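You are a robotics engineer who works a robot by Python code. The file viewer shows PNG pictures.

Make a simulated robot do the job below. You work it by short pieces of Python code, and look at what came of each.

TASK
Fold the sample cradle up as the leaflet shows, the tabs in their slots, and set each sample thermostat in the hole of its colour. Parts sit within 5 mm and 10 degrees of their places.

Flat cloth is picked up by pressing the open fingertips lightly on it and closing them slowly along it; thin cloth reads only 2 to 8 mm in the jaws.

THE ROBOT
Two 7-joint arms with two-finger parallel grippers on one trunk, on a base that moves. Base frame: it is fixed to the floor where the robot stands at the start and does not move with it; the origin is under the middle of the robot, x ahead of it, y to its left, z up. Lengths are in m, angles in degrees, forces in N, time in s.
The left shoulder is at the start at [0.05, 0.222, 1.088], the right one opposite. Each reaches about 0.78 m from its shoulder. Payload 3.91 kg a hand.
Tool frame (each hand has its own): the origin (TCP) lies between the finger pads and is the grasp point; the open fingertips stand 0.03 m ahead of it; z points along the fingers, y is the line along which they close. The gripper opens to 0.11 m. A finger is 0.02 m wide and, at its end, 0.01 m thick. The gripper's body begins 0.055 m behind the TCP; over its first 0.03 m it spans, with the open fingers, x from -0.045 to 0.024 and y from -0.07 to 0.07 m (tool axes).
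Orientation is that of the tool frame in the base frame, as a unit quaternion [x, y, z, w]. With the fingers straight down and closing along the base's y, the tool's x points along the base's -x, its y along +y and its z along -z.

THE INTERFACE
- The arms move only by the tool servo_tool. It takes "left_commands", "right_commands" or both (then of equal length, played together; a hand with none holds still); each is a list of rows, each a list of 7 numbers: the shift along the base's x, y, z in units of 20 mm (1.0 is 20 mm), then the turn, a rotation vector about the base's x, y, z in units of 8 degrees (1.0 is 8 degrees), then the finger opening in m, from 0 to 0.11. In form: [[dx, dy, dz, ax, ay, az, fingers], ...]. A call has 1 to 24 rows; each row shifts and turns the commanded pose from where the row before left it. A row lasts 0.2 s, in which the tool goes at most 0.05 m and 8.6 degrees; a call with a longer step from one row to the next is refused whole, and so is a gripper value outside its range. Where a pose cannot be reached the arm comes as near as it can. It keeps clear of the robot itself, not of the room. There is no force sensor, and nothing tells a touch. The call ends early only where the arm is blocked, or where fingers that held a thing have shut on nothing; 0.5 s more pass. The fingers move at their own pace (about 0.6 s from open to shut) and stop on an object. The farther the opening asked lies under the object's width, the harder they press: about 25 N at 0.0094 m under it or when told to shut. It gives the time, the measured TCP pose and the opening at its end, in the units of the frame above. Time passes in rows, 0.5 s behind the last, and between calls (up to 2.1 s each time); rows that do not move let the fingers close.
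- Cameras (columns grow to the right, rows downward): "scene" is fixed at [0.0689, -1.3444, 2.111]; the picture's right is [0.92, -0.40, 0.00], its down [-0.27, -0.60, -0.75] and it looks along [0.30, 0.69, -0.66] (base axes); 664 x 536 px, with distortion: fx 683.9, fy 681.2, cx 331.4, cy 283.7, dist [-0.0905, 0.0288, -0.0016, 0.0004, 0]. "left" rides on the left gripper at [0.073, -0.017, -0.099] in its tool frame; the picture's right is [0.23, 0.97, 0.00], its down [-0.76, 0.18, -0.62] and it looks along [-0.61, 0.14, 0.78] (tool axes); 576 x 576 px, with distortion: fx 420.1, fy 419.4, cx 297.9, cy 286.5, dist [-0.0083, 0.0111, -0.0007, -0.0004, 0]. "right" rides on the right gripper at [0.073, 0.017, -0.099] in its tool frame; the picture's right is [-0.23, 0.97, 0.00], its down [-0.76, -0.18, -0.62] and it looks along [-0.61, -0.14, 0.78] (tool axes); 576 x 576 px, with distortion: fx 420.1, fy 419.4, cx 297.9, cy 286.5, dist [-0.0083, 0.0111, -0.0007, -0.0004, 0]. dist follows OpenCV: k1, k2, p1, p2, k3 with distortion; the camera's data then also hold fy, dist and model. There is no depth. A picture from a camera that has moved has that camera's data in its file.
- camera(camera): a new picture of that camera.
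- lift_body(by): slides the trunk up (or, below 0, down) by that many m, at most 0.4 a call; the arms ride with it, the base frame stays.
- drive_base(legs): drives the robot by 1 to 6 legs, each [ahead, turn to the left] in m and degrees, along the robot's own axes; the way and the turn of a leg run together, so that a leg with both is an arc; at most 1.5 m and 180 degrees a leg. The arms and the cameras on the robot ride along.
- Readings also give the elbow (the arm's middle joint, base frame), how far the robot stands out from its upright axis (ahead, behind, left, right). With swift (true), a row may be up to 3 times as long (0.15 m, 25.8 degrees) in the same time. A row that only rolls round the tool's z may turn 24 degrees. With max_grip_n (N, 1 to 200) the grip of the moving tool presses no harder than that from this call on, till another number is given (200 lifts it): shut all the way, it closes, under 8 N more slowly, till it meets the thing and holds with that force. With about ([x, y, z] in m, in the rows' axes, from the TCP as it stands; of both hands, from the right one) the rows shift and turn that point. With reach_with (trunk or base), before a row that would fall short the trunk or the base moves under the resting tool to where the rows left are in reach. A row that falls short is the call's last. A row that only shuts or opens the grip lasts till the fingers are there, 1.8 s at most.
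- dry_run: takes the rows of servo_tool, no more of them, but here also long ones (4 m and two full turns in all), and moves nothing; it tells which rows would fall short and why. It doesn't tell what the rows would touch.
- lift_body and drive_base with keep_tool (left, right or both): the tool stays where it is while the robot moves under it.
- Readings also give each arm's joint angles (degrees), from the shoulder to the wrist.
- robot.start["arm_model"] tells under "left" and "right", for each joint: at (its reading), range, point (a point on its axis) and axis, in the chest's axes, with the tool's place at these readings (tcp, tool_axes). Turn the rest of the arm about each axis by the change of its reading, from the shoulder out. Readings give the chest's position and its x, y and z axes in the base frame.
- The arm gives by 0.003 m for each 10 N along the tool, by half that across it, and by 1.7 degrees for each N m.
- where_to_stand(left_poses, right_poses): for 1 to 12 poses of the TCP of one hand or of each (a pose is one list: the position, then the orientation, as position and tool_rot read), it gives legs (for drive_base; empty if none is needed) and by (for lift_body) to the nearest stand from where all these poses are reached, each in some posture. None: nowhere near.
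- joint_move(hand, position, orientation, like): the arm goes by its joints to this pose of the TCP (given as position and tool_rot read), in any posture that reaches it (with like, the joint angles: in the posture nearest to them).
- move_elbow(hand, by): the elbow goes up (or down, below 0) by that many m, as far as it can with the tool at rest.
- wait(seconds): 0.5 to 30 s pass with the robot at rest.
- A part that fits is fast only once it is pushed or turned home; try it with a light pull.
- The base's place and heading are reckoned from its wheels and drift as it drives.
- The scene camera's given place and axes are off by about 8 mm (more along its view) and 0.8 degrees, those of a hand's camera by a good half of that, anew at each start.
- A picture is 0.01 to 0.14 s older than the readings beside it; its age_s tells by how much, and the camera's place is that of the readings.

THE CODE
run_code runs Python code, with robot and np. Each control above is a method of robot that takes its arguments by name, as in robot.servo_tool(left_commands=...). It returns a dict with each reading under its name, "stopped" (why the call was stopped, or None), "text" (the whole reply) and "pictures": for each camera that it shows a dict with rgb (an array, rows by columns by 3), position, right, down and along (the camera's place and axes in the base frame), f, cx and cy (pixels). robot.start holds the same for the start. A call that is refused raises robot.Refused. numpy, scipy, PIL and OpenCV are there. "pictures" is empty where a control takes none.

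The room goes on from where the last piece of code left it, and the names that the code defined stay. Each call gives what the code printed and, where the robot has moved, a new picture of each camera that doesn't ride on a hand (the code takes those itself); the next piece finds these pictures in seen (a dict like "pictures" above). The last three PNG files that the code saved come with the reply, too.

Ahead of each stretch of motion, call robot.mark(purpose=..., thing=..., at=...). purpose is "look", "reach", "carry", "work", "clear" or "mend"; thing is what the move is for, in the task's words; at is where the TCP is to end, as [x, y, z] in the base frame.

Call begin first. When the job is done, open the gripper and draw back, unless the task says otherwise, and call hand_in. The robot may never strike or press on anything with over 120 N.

Request:
begin()

```text
The code runs in /workdir/runs/start0.
time: 0.0
left_position: [0.3967, 0.071, 1.0657]
left_tool_rot: [0.0, 1.0, 0.0, 0.0]
left_grip_width: 0.1102
left_joint angles: [101.9, 24.6, -72.5, 98.0, -75.3, 110.3, -102.3]
left_elbow: [0.3214, 0.3281, 1.1509]
right_position: [0.3323, -0.3252, 1.1402]
right_tool_rot: [0.0, 1.0, 0.0, -0.001]
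right_grip_width: 0.1099
right_joint angles: [-5.7, 125.7, 31.7, 105.3, -48.7, 100.1, -148.8]
right_elbow: [0.0825, -0.4545, 1.2672]
trunk travel left (down, up): [-0.33, 0.153]
robot x, y, heading: [-0.0006, 0.0018, -0.3]
stands out: [0.442, 0.293, 0.393, 0.532]
chest position: [-0.0001, 0.0004, 1.0875]
chest axes: [[1.0, 0.0, 0.0], [0.0, 1.0, 0.0], [0.0, 0.0, 1.0]]
at 0 s; pictures: scene
```

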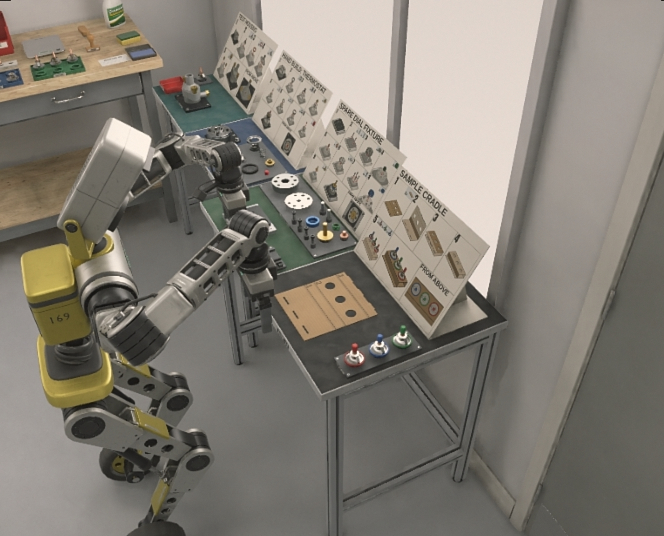

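```python
from PIL import Image
import cv2
print(robot.start.keys())
sc=robot.start['pictures']['scene']
print({k:v for k,v in sc.items() if k!='rgb'})
im=Image.fromarray(sc['rgb'])
im.crop((260,150,520,410)).resize((1300,1300),Image.LANCZOS).save('a.png')
r=robot.camera(camera='right'); Image.fromarray(r['pictures']['right']['rgb']).save('r.png')
print({k:v for k,v in r['pictures']['right'].items() if k!='rgb'})
r=robot.camera(camera='left'); Image.fromarray(r['pictures']['left']['rgb']).save('l.png')
print(robot.start['arm_model'])
```

```text
dict_keys(['stopped', 'text', 'time', 'left_position', 'left_tool_rot', 'left_grip_width', 'left_joint angles', 'left_elbow', 'right_position', 'right_tool_rot', 'right_grip_width', 'right_joint angles', 'right_elbow', 'trunk travel left (down, up)', 'robot x, y, heading', 'stands out', 'chest position', 'chest axes', 'pictures', 'arm_model'])
{'position': array([ 0.0689, -1.3444,  2.111 ]), 'right': array([ 0.9152, -0.403 ,  0.    ]), 'down': array([-0.2651, -0.6021, -0.7531]), 'along': array([ 0.3035,  0.6892, -0.6579]), 'f': 683.9, 'cx': 331.4, 'cy': 283.7, 'fy': 681.2, 'dist': array([-0.0905,  0.0288, -0.0016,  0.0004,  0.    ]), 'model': 'radial', 'age_s': 0.061}
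{'position': array([ 0.26 , -0.308,  1.239]), 'right': array([ 2.271e-01,  9.739e-01, -7.000e-04]), 'down': array([ 0.7612, -0.177 ,  0.6239]), 'along': array([ 0.6075, -0.1423, -0.7815]), 'f': 420.1, 'cx': 297.9, 'cy': 286.5, 'fy': 419.4, 'dist': array([-0.0083,  0.0111, -0.0007, -0.0004,  0.    ]), 'model': 'radial', 'age_s': 0.036}
{'left': {'at': [101.9, 24.58, -72.48, 97.98, -75.31, 110.28, -102.27], 'range': [[-66.0, 170.0], [-23.0, 147.0], [-147.0, 147.0], [2.0, 144.0], [-164.0, 164.0], [-115.0, 115.0], [-172.0, 172.0]], 'point': [[0.05, 0.1578, 0.0], [0.05, 0.2222, 0.0], [0.1294, 0.2594, 0.0167], [0.3213, 0.3287, 0.0633], [0.3582, 0.25, 0.1], [0.3973, 0.0705, 0.1679], [0.3973, 0.0705, 0.1129]], 'axis': [[0.0, -1.0, 0.0], [-0.2062, 0.0, 0.9785], [-0.8899, -0.4159, -0.1875], [0.3191, -0.2737, -0.9073], [-0.1993, 0.9166, -0.3466], [0.9772, 0.2125, 0.0], [0.0, -0.0001, 1.0]], 'slides': [False, False, False, False, False, False, False], 'tcp': [0.3973, 0.0705, -0.0221], 'tool_axes': [[-1.0, 0.0001, 0.0], [0.0001, 1.0, 0.0001], [0.0, 0.0001, -1.0]]}, 'right': {'at': [-5.66, 125.66, 31.74, 105.34, -48.67, 100.13, -148.79], 'range': [[-66.0, 170.0], [-23.0, 147.0], [-147.0, 147.0], [2.0, 144.0], [-164.0, 164.0], [-115.0, 115.0], [-172.0, 172.0]], 'point': [[0.05, -0.1578, 0.0], [0.05, -0.2222, 0.0], [0.0551, -0.2948, 0.0518], [0.0849, -0.4579, 0.1795], [0.1682, -0.4249, 0.2087], [0.3331, -0.3249, 0.2431], [0.333, -0.3249, 0.1881]], 'axis': [[0.0, -1.0, 0.0], [-0.9951, 0.0, 0.0986], [0.0575, -0.8125, 0.5801], [-0.4554, 0.4958, 0.7395], [0.8416, 0.5107, 0.1759], [-0.5188, 0.8549, 0.0004], [-0.0002, 0.0003, -1.0]], 'slides': [False, False, False, False, False, False, False], 'tcp': [0.333, -0.3248, 0.0531], 'tool_axes': [[-1.0, -0.0008, 0.0002], [-0.0008, 1.0, 0.0003], [-0.0002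, 0.0003, -1.0]]}}
at 0 s; pictures: a.png, r.png, l.png
```

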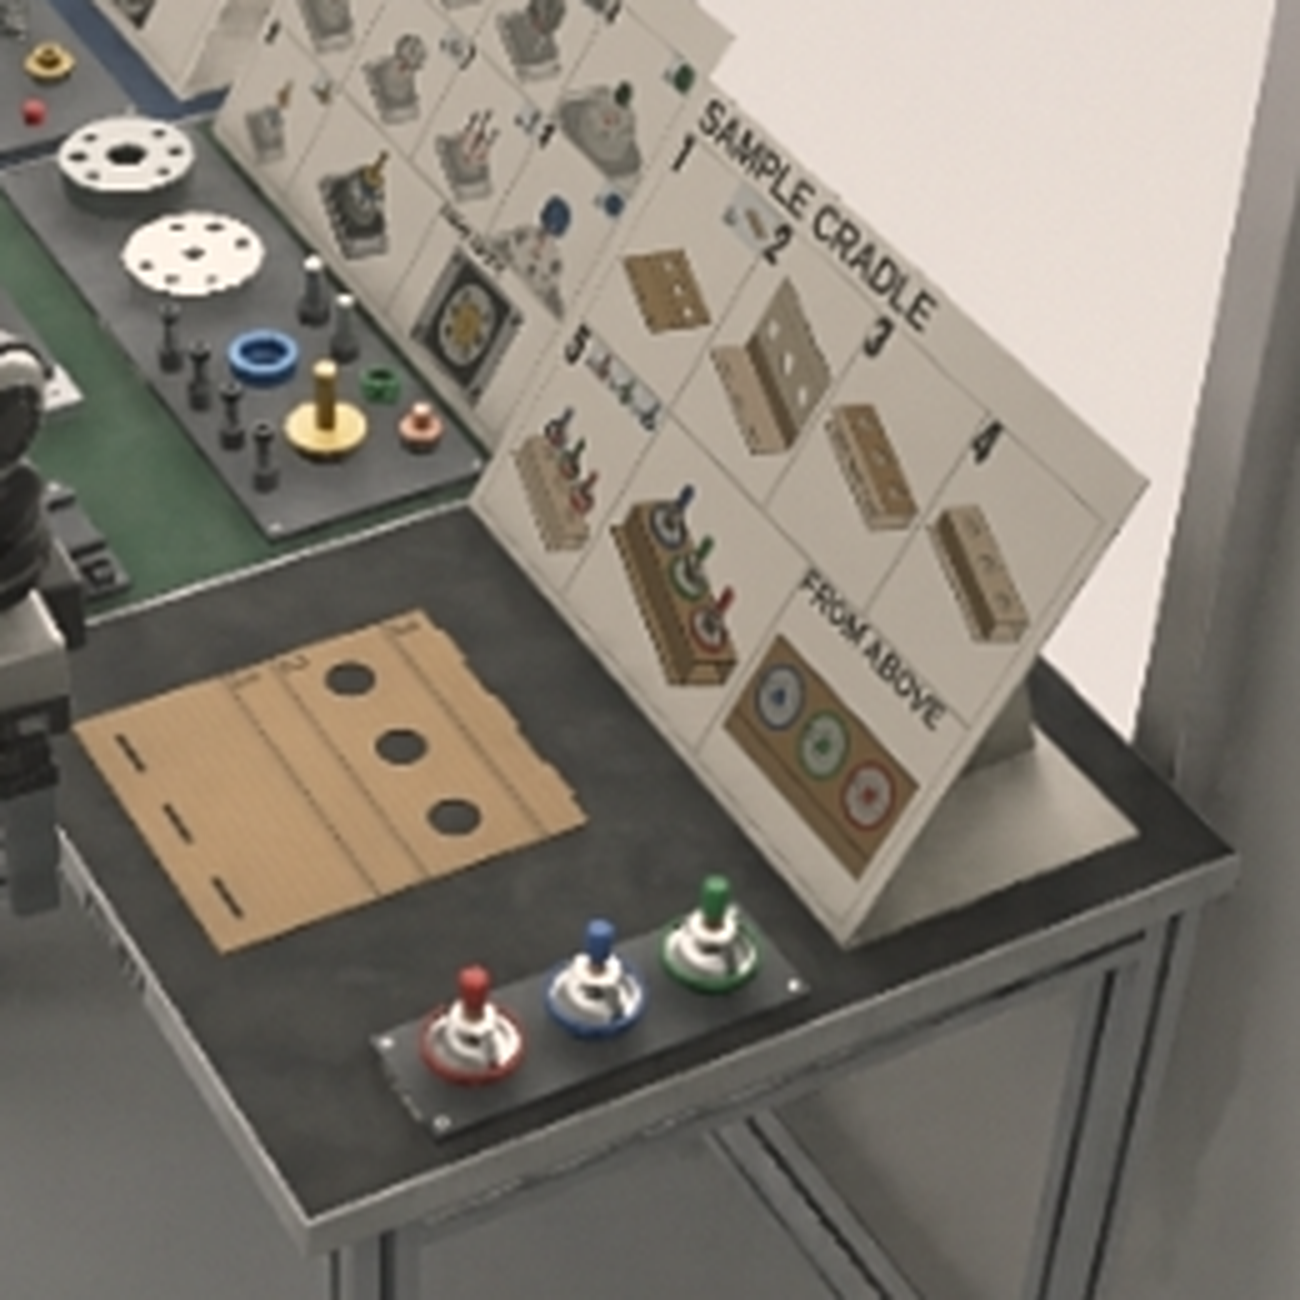

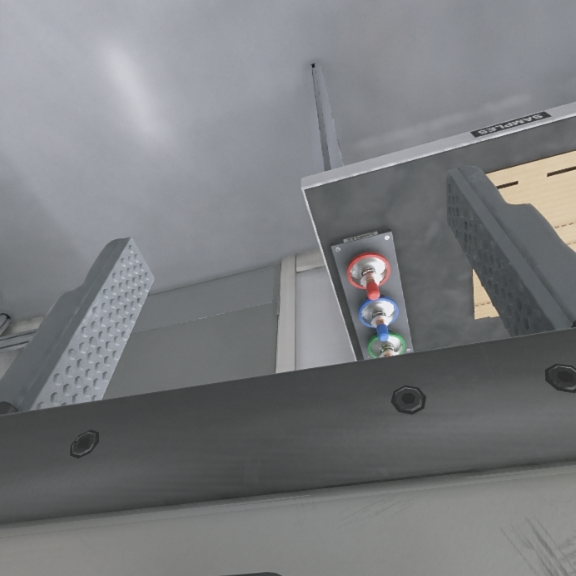

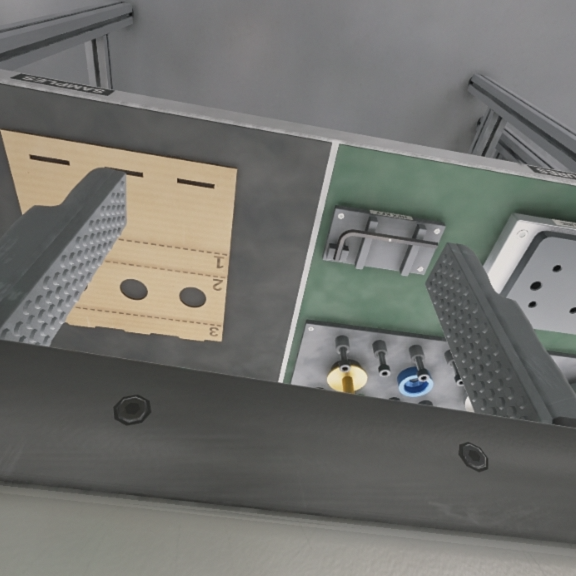

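```python
pR=robot.camera(camera='right')['pictures']['right']; pL=robot.camera(camera='left')['pictures']['left']
def avg(cam,n=8):
    ps=[robot.camera(camera=cam)['pictures'][cam] for i in range(n)]
    p=dict(ps[0]); p['rgb']=np.mean([q['rgb'].astype(float) for q in ps],0).round().astype(np.uint8); return p
pS=avg('scene',10)
src=np.float32([[260+712/5,150+75/5],[260+1150/5,150+482/5],[260+845/5,150+945/5],[260+470/5,150+500/5]])
dst=np.float32([[0,0],[1400,0],[1400,1000],[0,1000]])
H=cv2.getPerspectiveTransform(src-0.4,dst)
Image.fromarray(cv2.warpPerspective(pS['rgb'],H,(1400,1000),flags=cv2.INTER_LANCZOS4)).save('a.png')
def crop(p,box,s,name):
    im=Image.fromarray(p['rgb']).crop(box); im.resize((im.width*s,im.height*s),Image.BICUBIC).save(name)
crop(pL,(0,100,280,380),5,'l.png')
crop(pS,(265,255,425,395),8,'r.png')
```

```text
at 0 s; pictures: a.png, l.png, r.png
```

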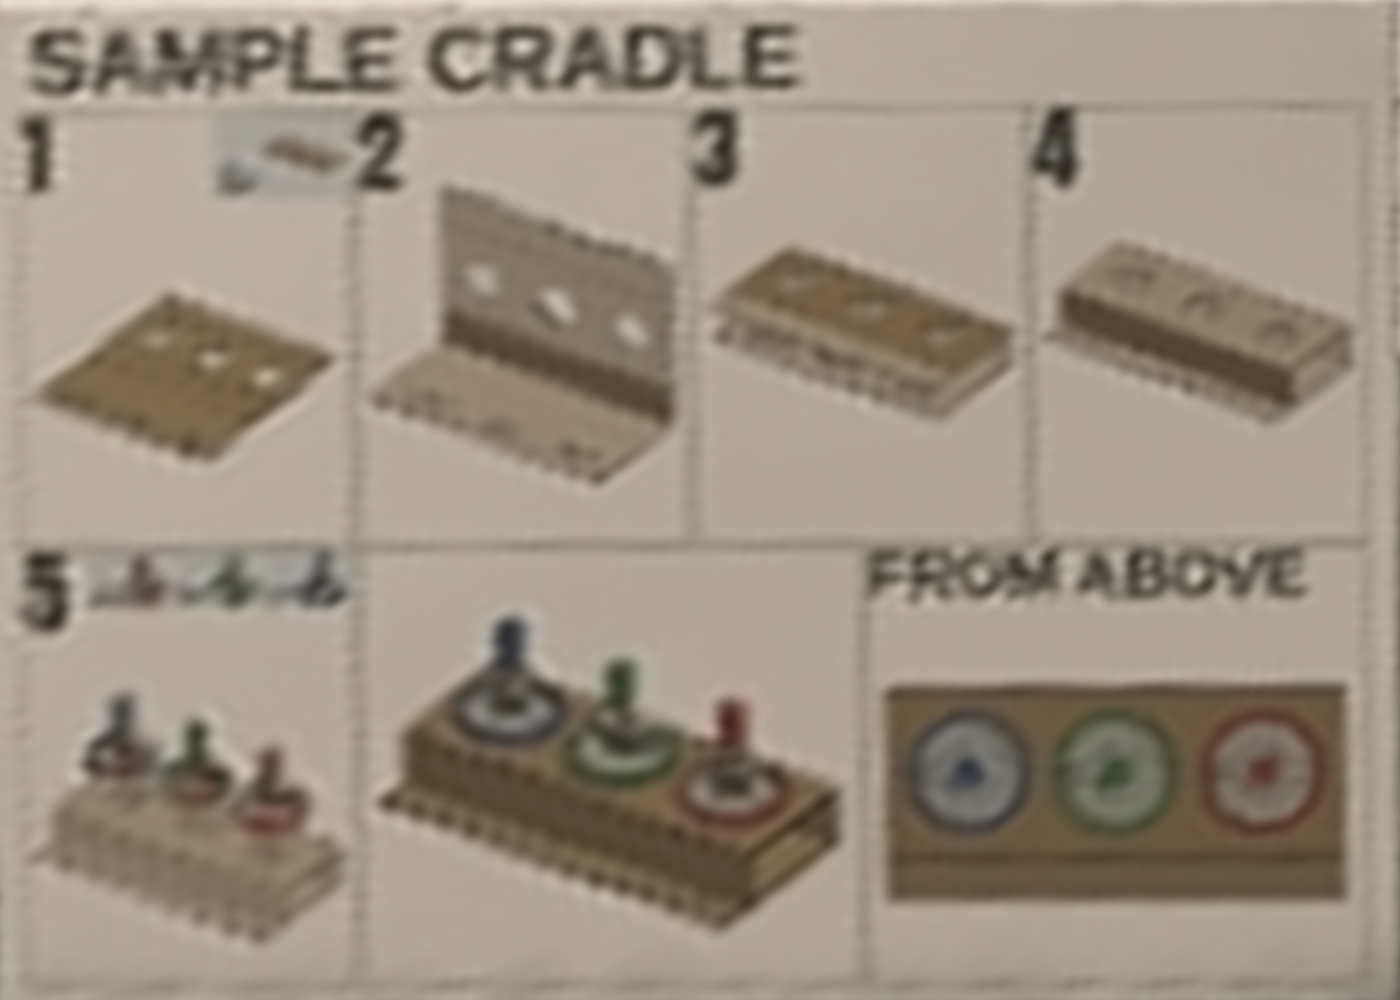

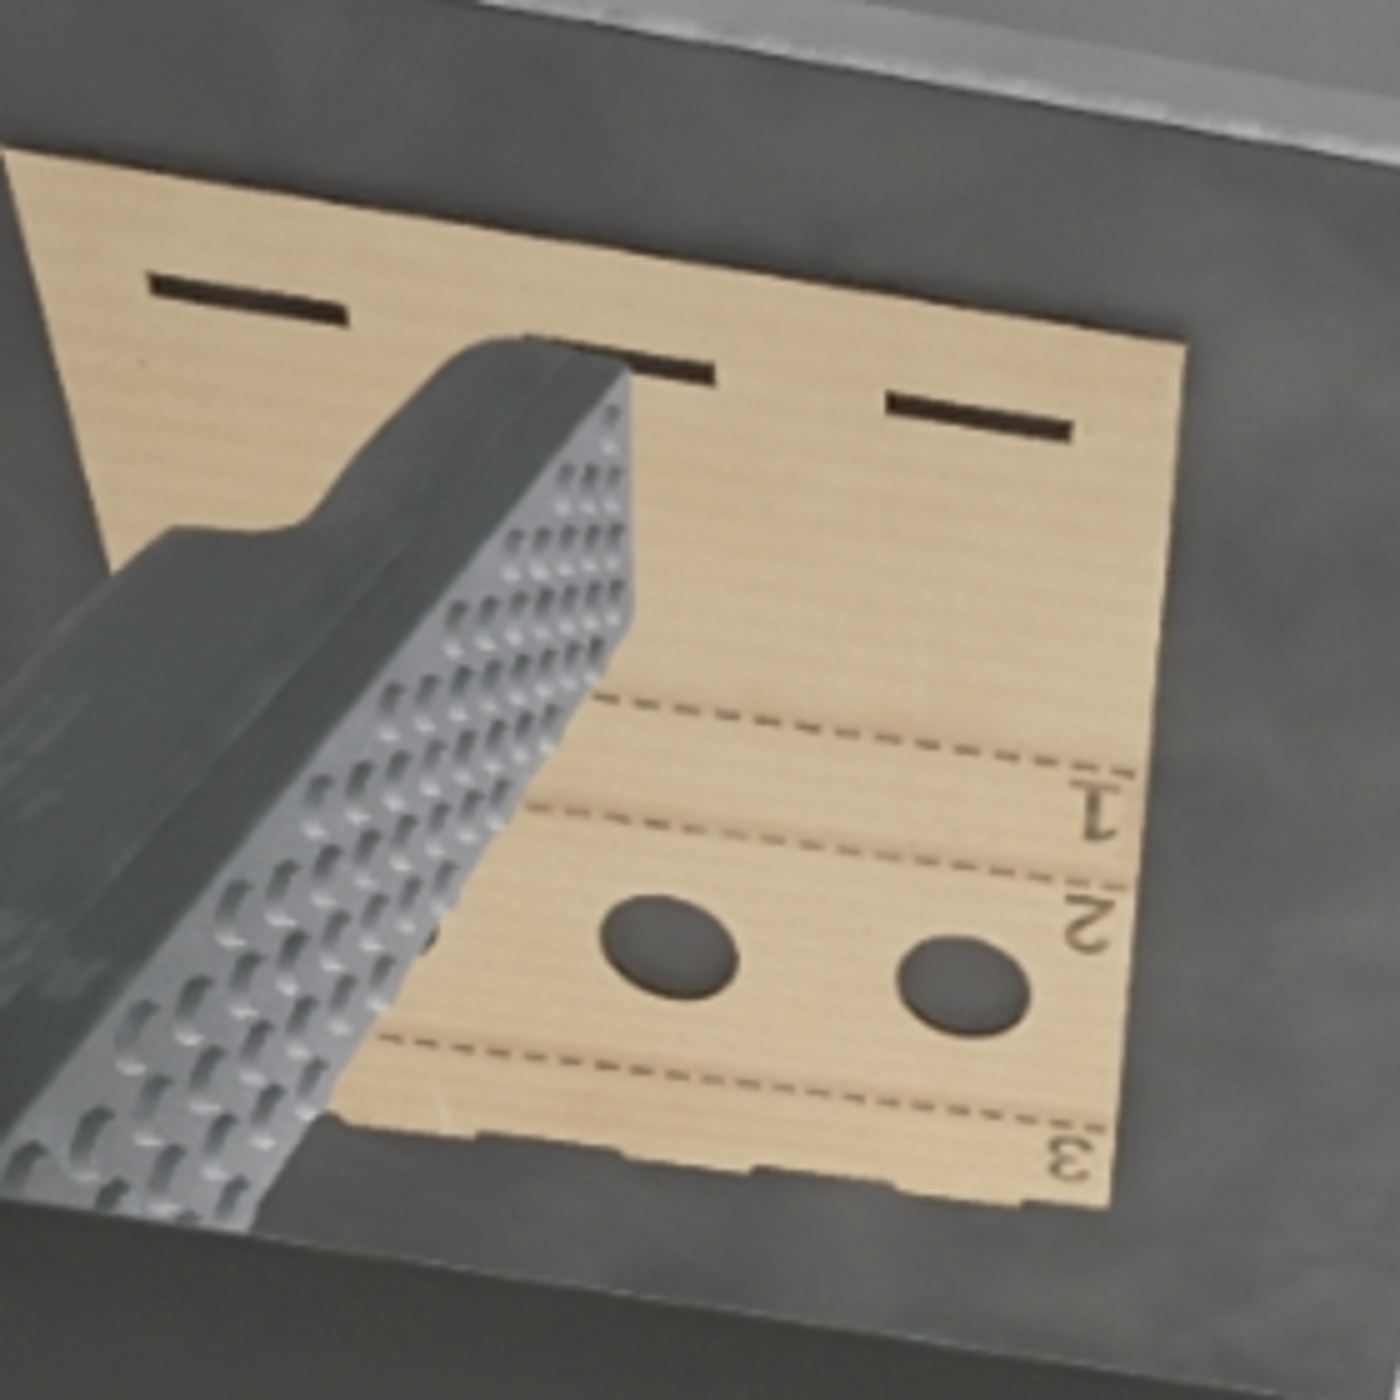

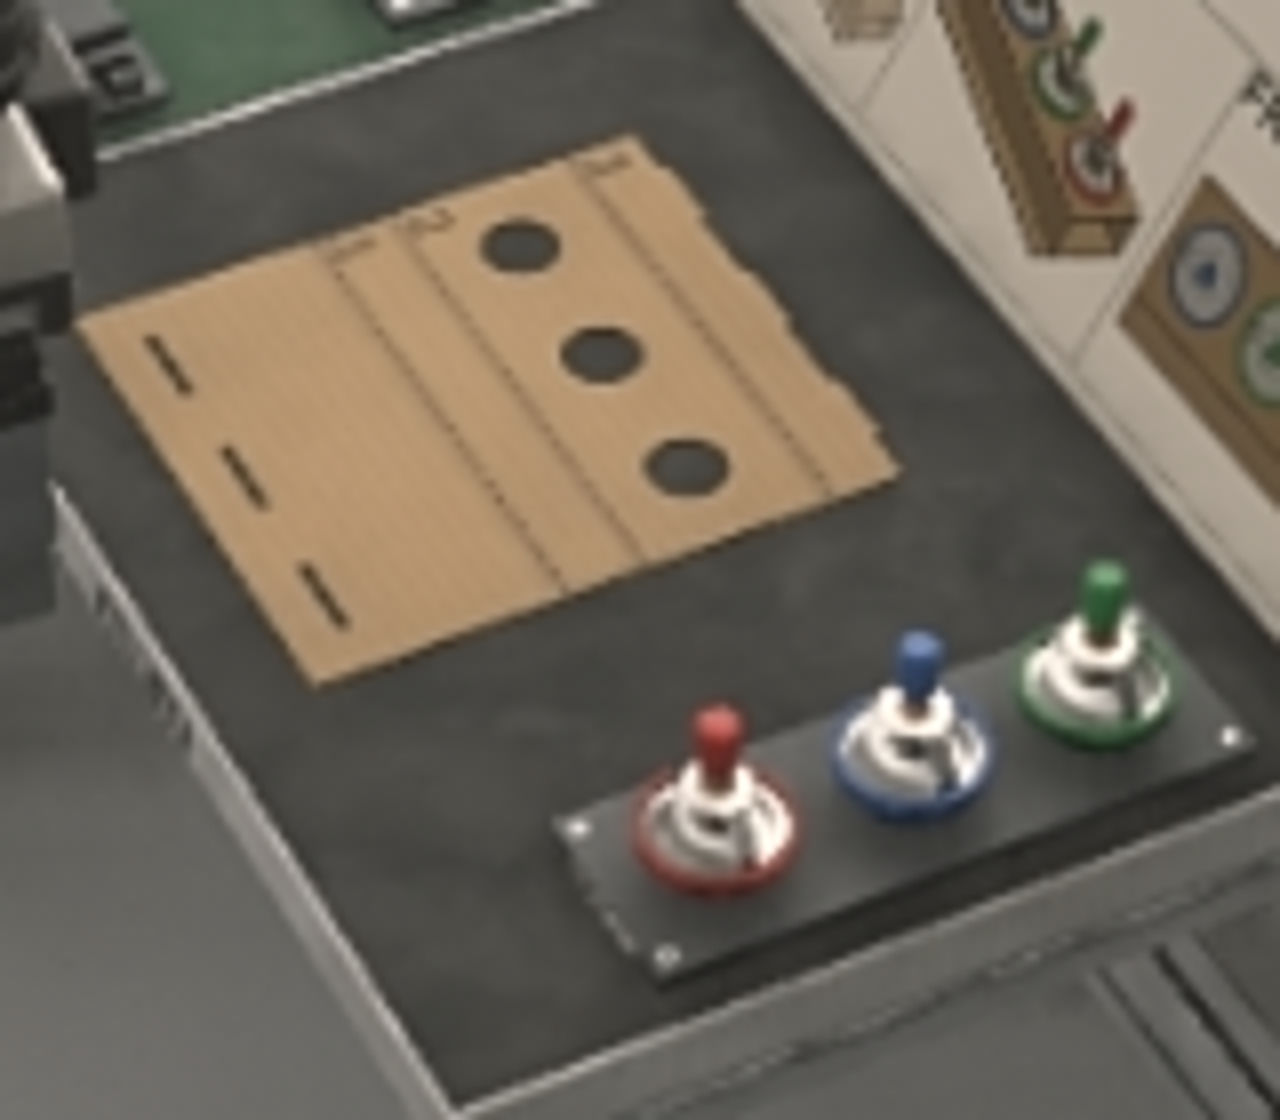

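```python
def KD(p): return np.array([[p['f'],0,p['cx']],[0,p['fy'],p['cy']],[0,0,1.]]),np.array(p['dist'],float)
def RM(p): return np.array([p['right'],p['down'],p['along']],float).T
def ray(p,uv):
    K,D=KD(p); x=cv2.undistortPoints(np.array([[uv]],float),K,D)[0,0]
    d=RM(p)@np.array([x[0],x[1],1]); return np.array(p['position'],float),d/np.linalg.norm(d)
def onz(p,uv,z):
    o,d=ray(p,uv); return o+d*(z-o[2])/d[2]
def tri(*obs):
    A=np.zeros((3,3));b=np.zeros(3);rs=[ray(p,uv) for p,uv in obs]
    for o,d in rs:
        M=np.eye(3)-np.outer(d,d);A+=M;b+=M@o
    X=np.linalg.solve(A,b)
    return X,[np.linalg.norm(np.cross(X-o,d)) for o,d in rs]
def proj(p,X):
    K,D=KD(p); X=np.atleast_2d(X); Xc=(X-np.array(p['position']))@np.linalg.inv(RM(p)).T
    return cv2.projectPoints(Xc.reshape(-1,1,3),np.zeros(3),np.zeros(3),K,D)[0][:,0]
np.set_printoptions(precision=4,suppress=True,linewidth=150)
S=lambda x,y:(265+x/8-.5,255+y/8-.5); L=lambda x,y:(x/5-.5,100+y/5-.5)
pts={'A':(S(78,322),L(1187,345)),'B':(S(316,688),L(3,148)),'C':(S(633,134),L(1109,1207)),'h1':(S(520,246),L(963,986)),'h2':(S(601,355),L(669,947)),'s1':(S(169,365),L(979,417)),'s3':(S(324,597),L(249,299))}
for k,(a,b) in pts.items(): print(k,*tri((pS,a),(pL,b)))
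crop(pR,(290,90,576,376),5,'r.png')
```

```text
A [0.492  0.0345 0.811 ] [np.float64(0.008471381950389923), np.float64(0.008471381950389911)]
B [ 0.5029 -0.1645  0.8092] [np.float64(0.007542766588501978), np.float64(0.007542766588502106)]
C [0.7175 0.0485 0.8082] [np.float64(0.008194288748815342), np.float64(0.008194288748815505)]
h1 [0.6533 0.0078 0.8091] [np.float64(0.00827439186553171), np.float64(0.008274391865531748)]
h2 [ 0.6562 -0.0565  0.8092] [np.float64(0.00787206476125921), np.float64(0.007872064761259219)]
s1 [ 0.5137 -0.0002  0.8113] [np.float64(0.008142668434544285), np.float64(0.00814266843454422)]
s3 [ 0.5209 -0.1274  0.81  ] [np.float64(0.007747930213012656), np.float64(0.007747930213012611)]
at 0 s; pictures: r.png
```

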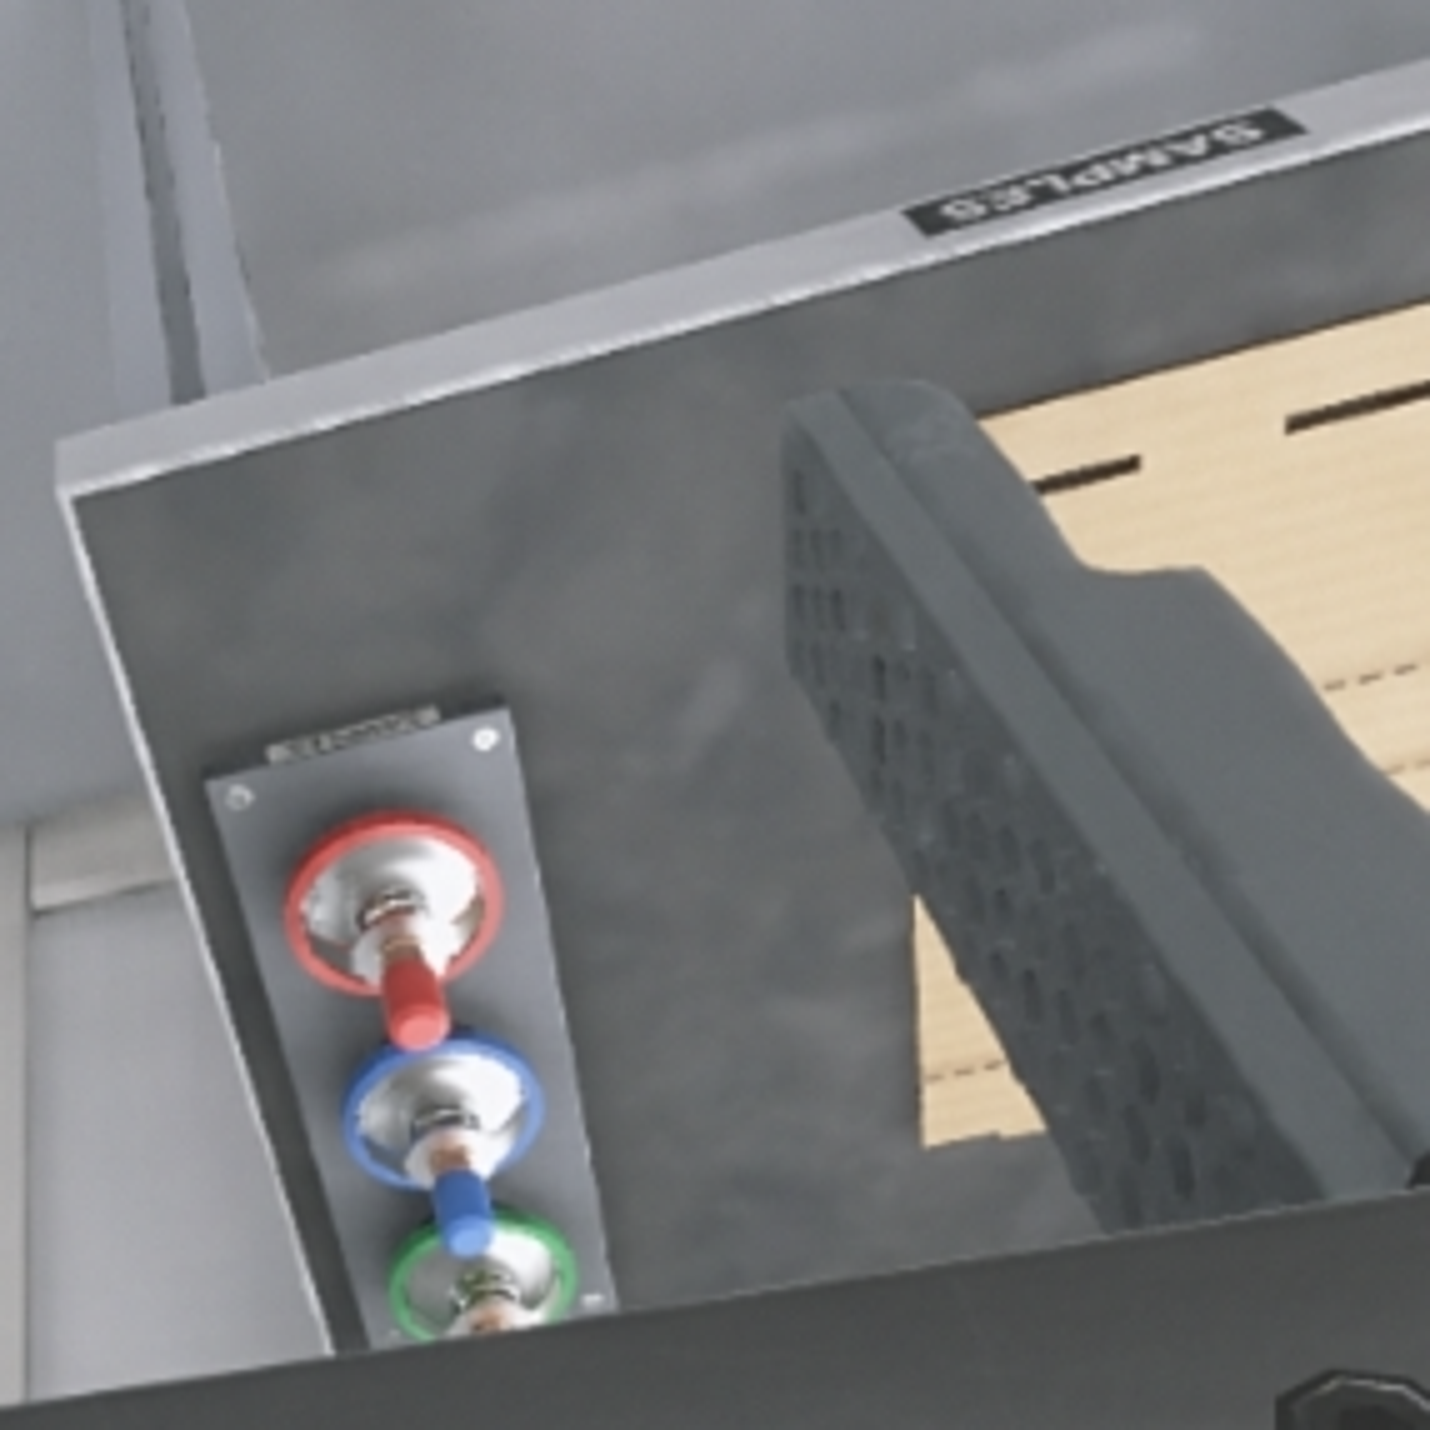

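```python
Rr=lambda x,y:(290+x/5-.5,90+y/5-.5)
print(tri((pL,L(347,315)),(pR,Rr(1139,462))))
print(tri((pL,L(347,315)),(pR,Rr(1139,462)),(pS,S(303,565))))
print('D',tri((pS,S(904,468)),(pR,Rr(923,1149))))
print('red',tri((pS,S(719,718)),(pR,Rr(418,1026))))
print('blue',tri((pS,S(921,644)),(pR,Rr(467,1236))))
def topview(p,z,x0,x1,y0,y1,s=4000):
    # picture: up = +x, right = -y
    ys=y1-np.arange(int((y1-y0)*s))/s; xs=x1-np.arange(int((x1-x0)*s))/s
    Y,X=np.meshgrid(ys,xs); P=np.stack([X.ravel(),Y.ravel(),np.full(X.size,z)],1)
    uv=proj(p,P).reshape(*X.shape,2).astype(np.float32)
    return cv2.remap(p['rgb'],uv[...,0],uv[...,1],cv2.INTER_CUBIC)
Image.fromarray(topview(pL,0.808,0.45,0.75,-0.2,0.1)).save('l.png')
Image.fromarray(topview(pS,0.808,0.35,0.95,-0.4,0.2,2000)).save('a.png')
Image.fromarray(topview(pR,0.808,0.35,0.95,-0.4,0.2,2000)).save('r.png')
```

```text
(array([ 0.5143, -0.1146,  0.7992]), [np.float64(0.002361102565785267), np.float64(0.002361102565785271)])
(array([ 0.5174, -0.1125,  0.806 ]), [np.float64(0.003557726304081252), np.float64(0.009086612728222383), np.float64(0.012491054972687968)])
D (array([ 0.7314, -0.1482,  0.7993]), [np.float64(0.011040985134454374), np.float64(0.011040985134454293)])
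red (array([ 0.59  , -0.2901,  0.8713]), [np.float64(0.010653103655188357), np.float64(0.010653103655188352)])
blue (array([ 0.664 , -0.2855,  0.8688]), [np.float64(0.010632959512169696), np.float64(0.010632959512169632)])
at 0 s; pictures: l.png, a.png, r.png
```

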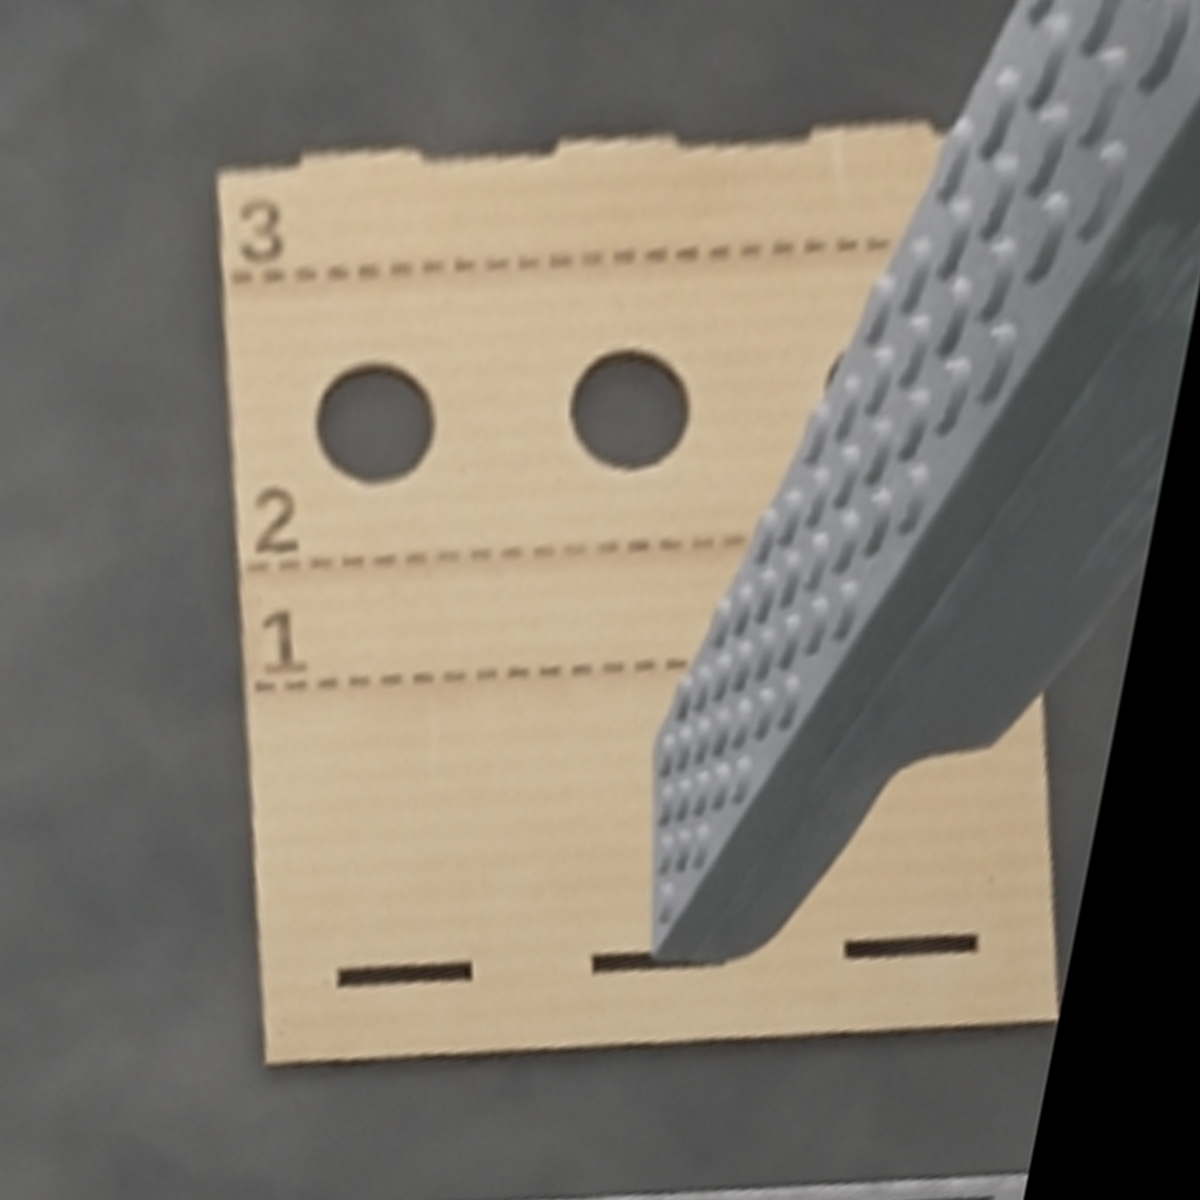

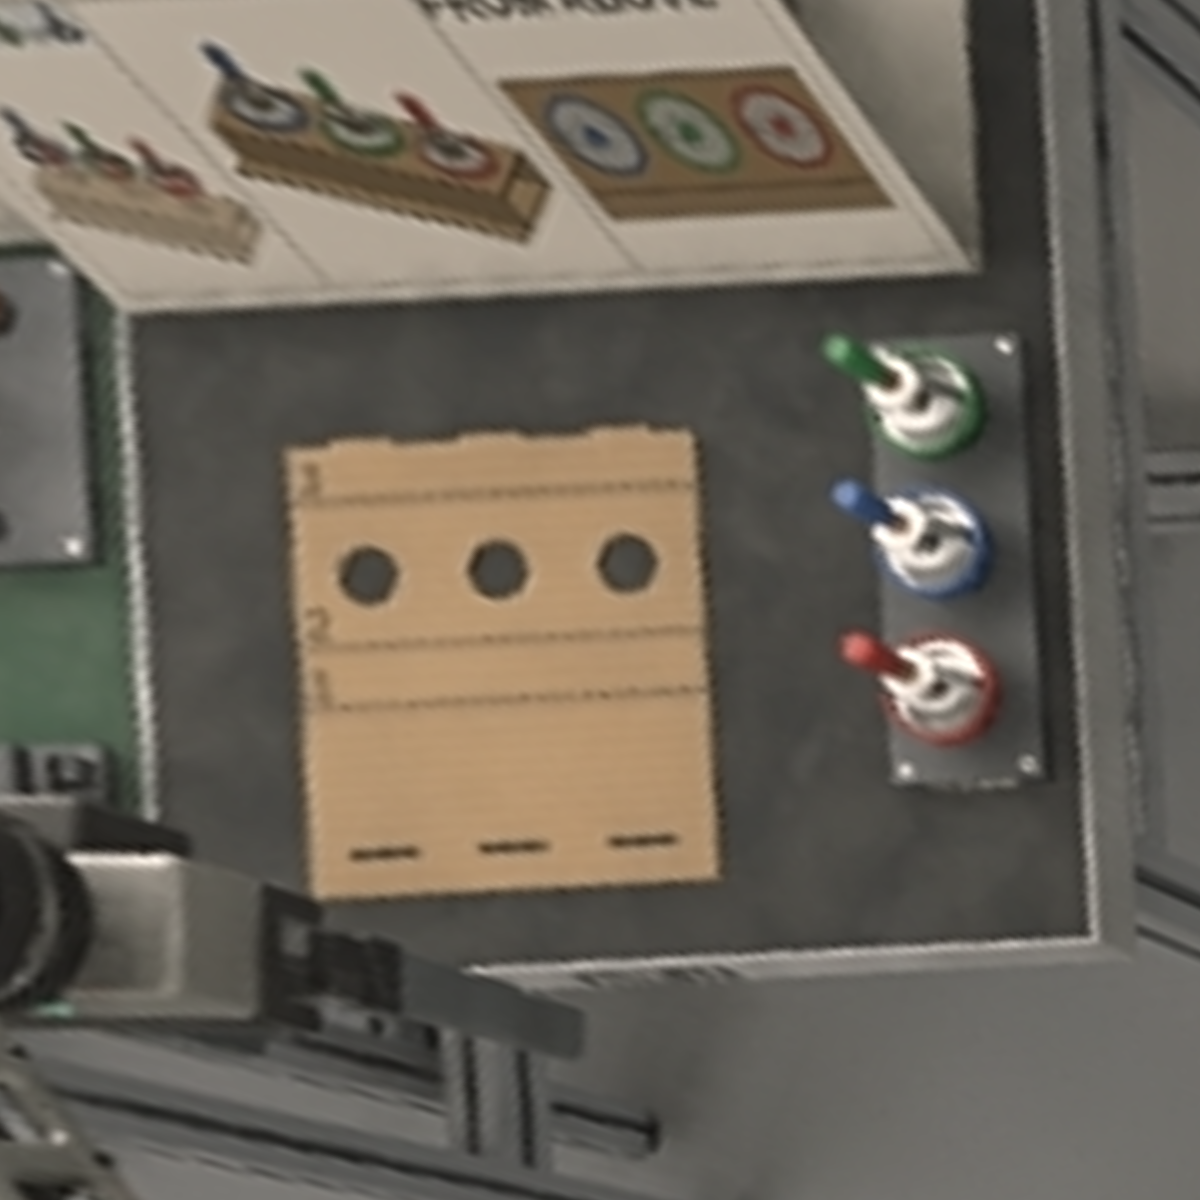

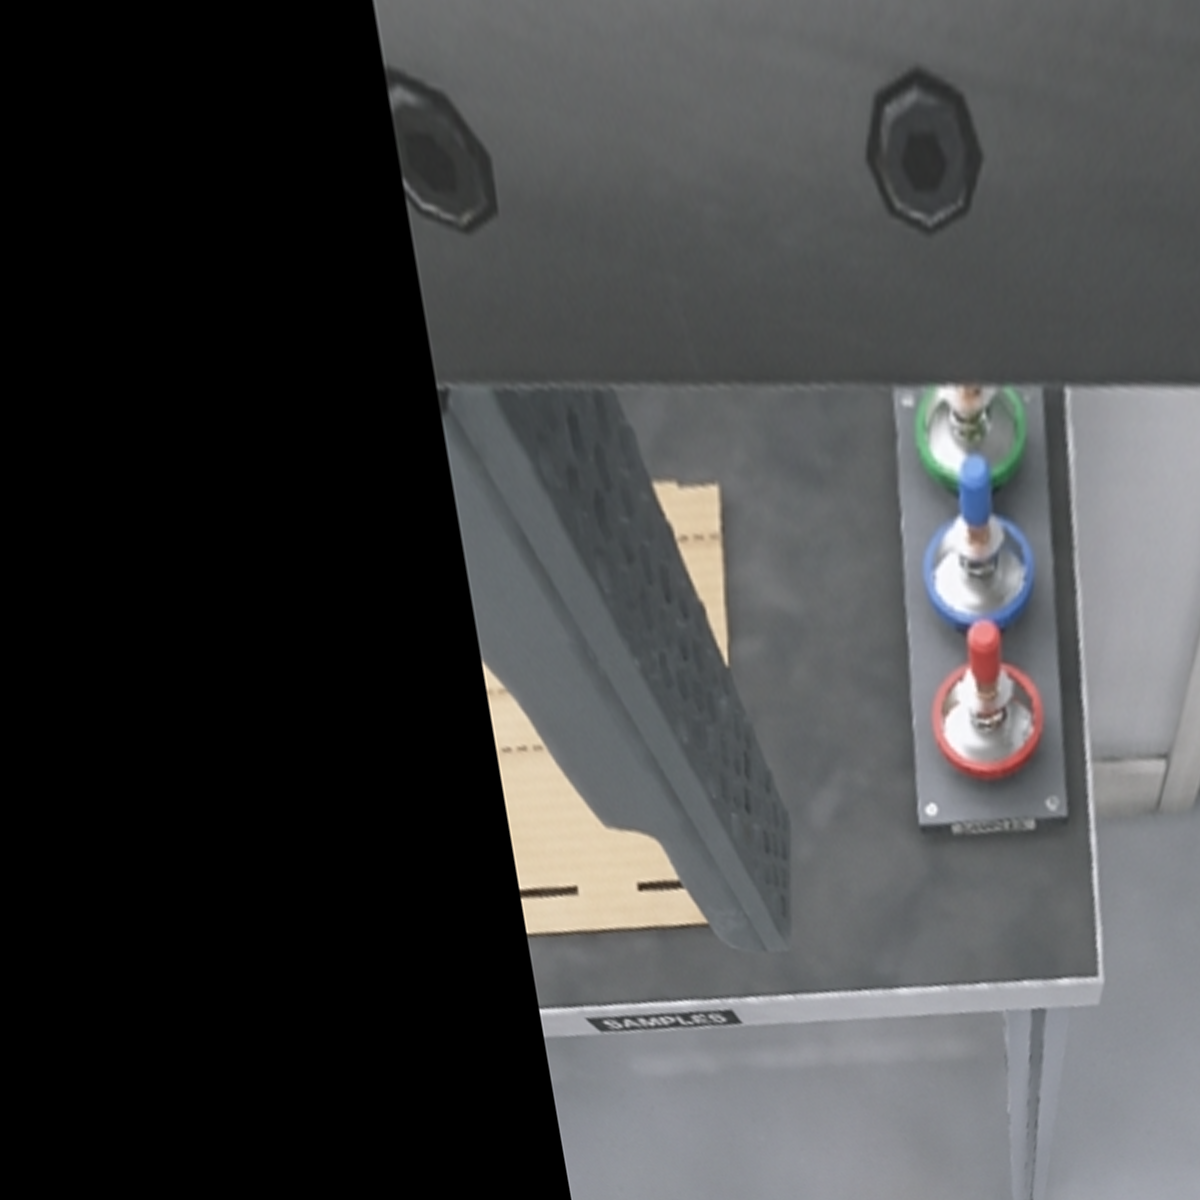

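```python
pL=avg('left',6); pR=avg('right',6)
pL0,pR0,pS0=pL,pR,pS
crop(pL,(300,180,576,456),5,'l.png')
crop(pR,(0,200,220,420),6,'r.png')
crop(pS,(190,140,330,340),7,'a.png')
print(robot.camera(camera='left'))
```

```text
{'stopped': None, 'text': 'taken', 'taken': '', 'pictures': {'left': {'position': array([0.3247, 0.0525, 1.1652]), 'right': array([-0.2276,  0.9738, -0.0008]), 'down': array([0.7607, 0.1783, 0.6242]), 'along': array([ 0.6079,  0.1414, -0.7813]), 'f': 420.1, 'cx': 297.9, 'cy': 286.5, 'fy': 419.4, 'dist': array([-0.0083,  0.0111, -0.0007, -0.0004,  0.    ]), 'model': 'radial', 'age_s': 0.037, 'rgb': array([[[147, 146, 145],
        [147, 146, 145],
        [147, 146, 146],
        ...,
        [140, 140, 143],
        [140, 140, 142],
        [140, 142, 143]],

       [[146, 144, 145],
        [146, 145, 145],
        [145, 144, 144],
        ...,
        [139, 140, 142],
        [140, 140, 143],
        [141, 142, 144]],

       [[146, 143, 146],
        [146, 144, 146],
        [147, 146, 147],
        ...,
        [140, 141, 142],
        [141, 141, 144],
        [142, 141, 145]],

       ...,

       [[142, 142, 135],
        [141, 140, 133],
        [141, 141, 133],
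        ...,
        [170, 166, 160],
        [170, 166, 161],
        [170, 165, 161]],

       [[142, 142, 134],
        [142, 142, 134],
        [141, 140, 133],
        ...,
        [170, 166, 160],
        [168, 164, 158],
        [168, 164, 159]],

       [[142, 144, 135],
        [142, 142, 135],
        [141, 141, 133],
        ...,
        [170, 167, 160],
        [168, 164, 158],
        [167, 163, 158]]], shape=(576, 576, 3), dtype=uint8)}}}
at 0 s; pictures: l.png, r.png, a.png
```

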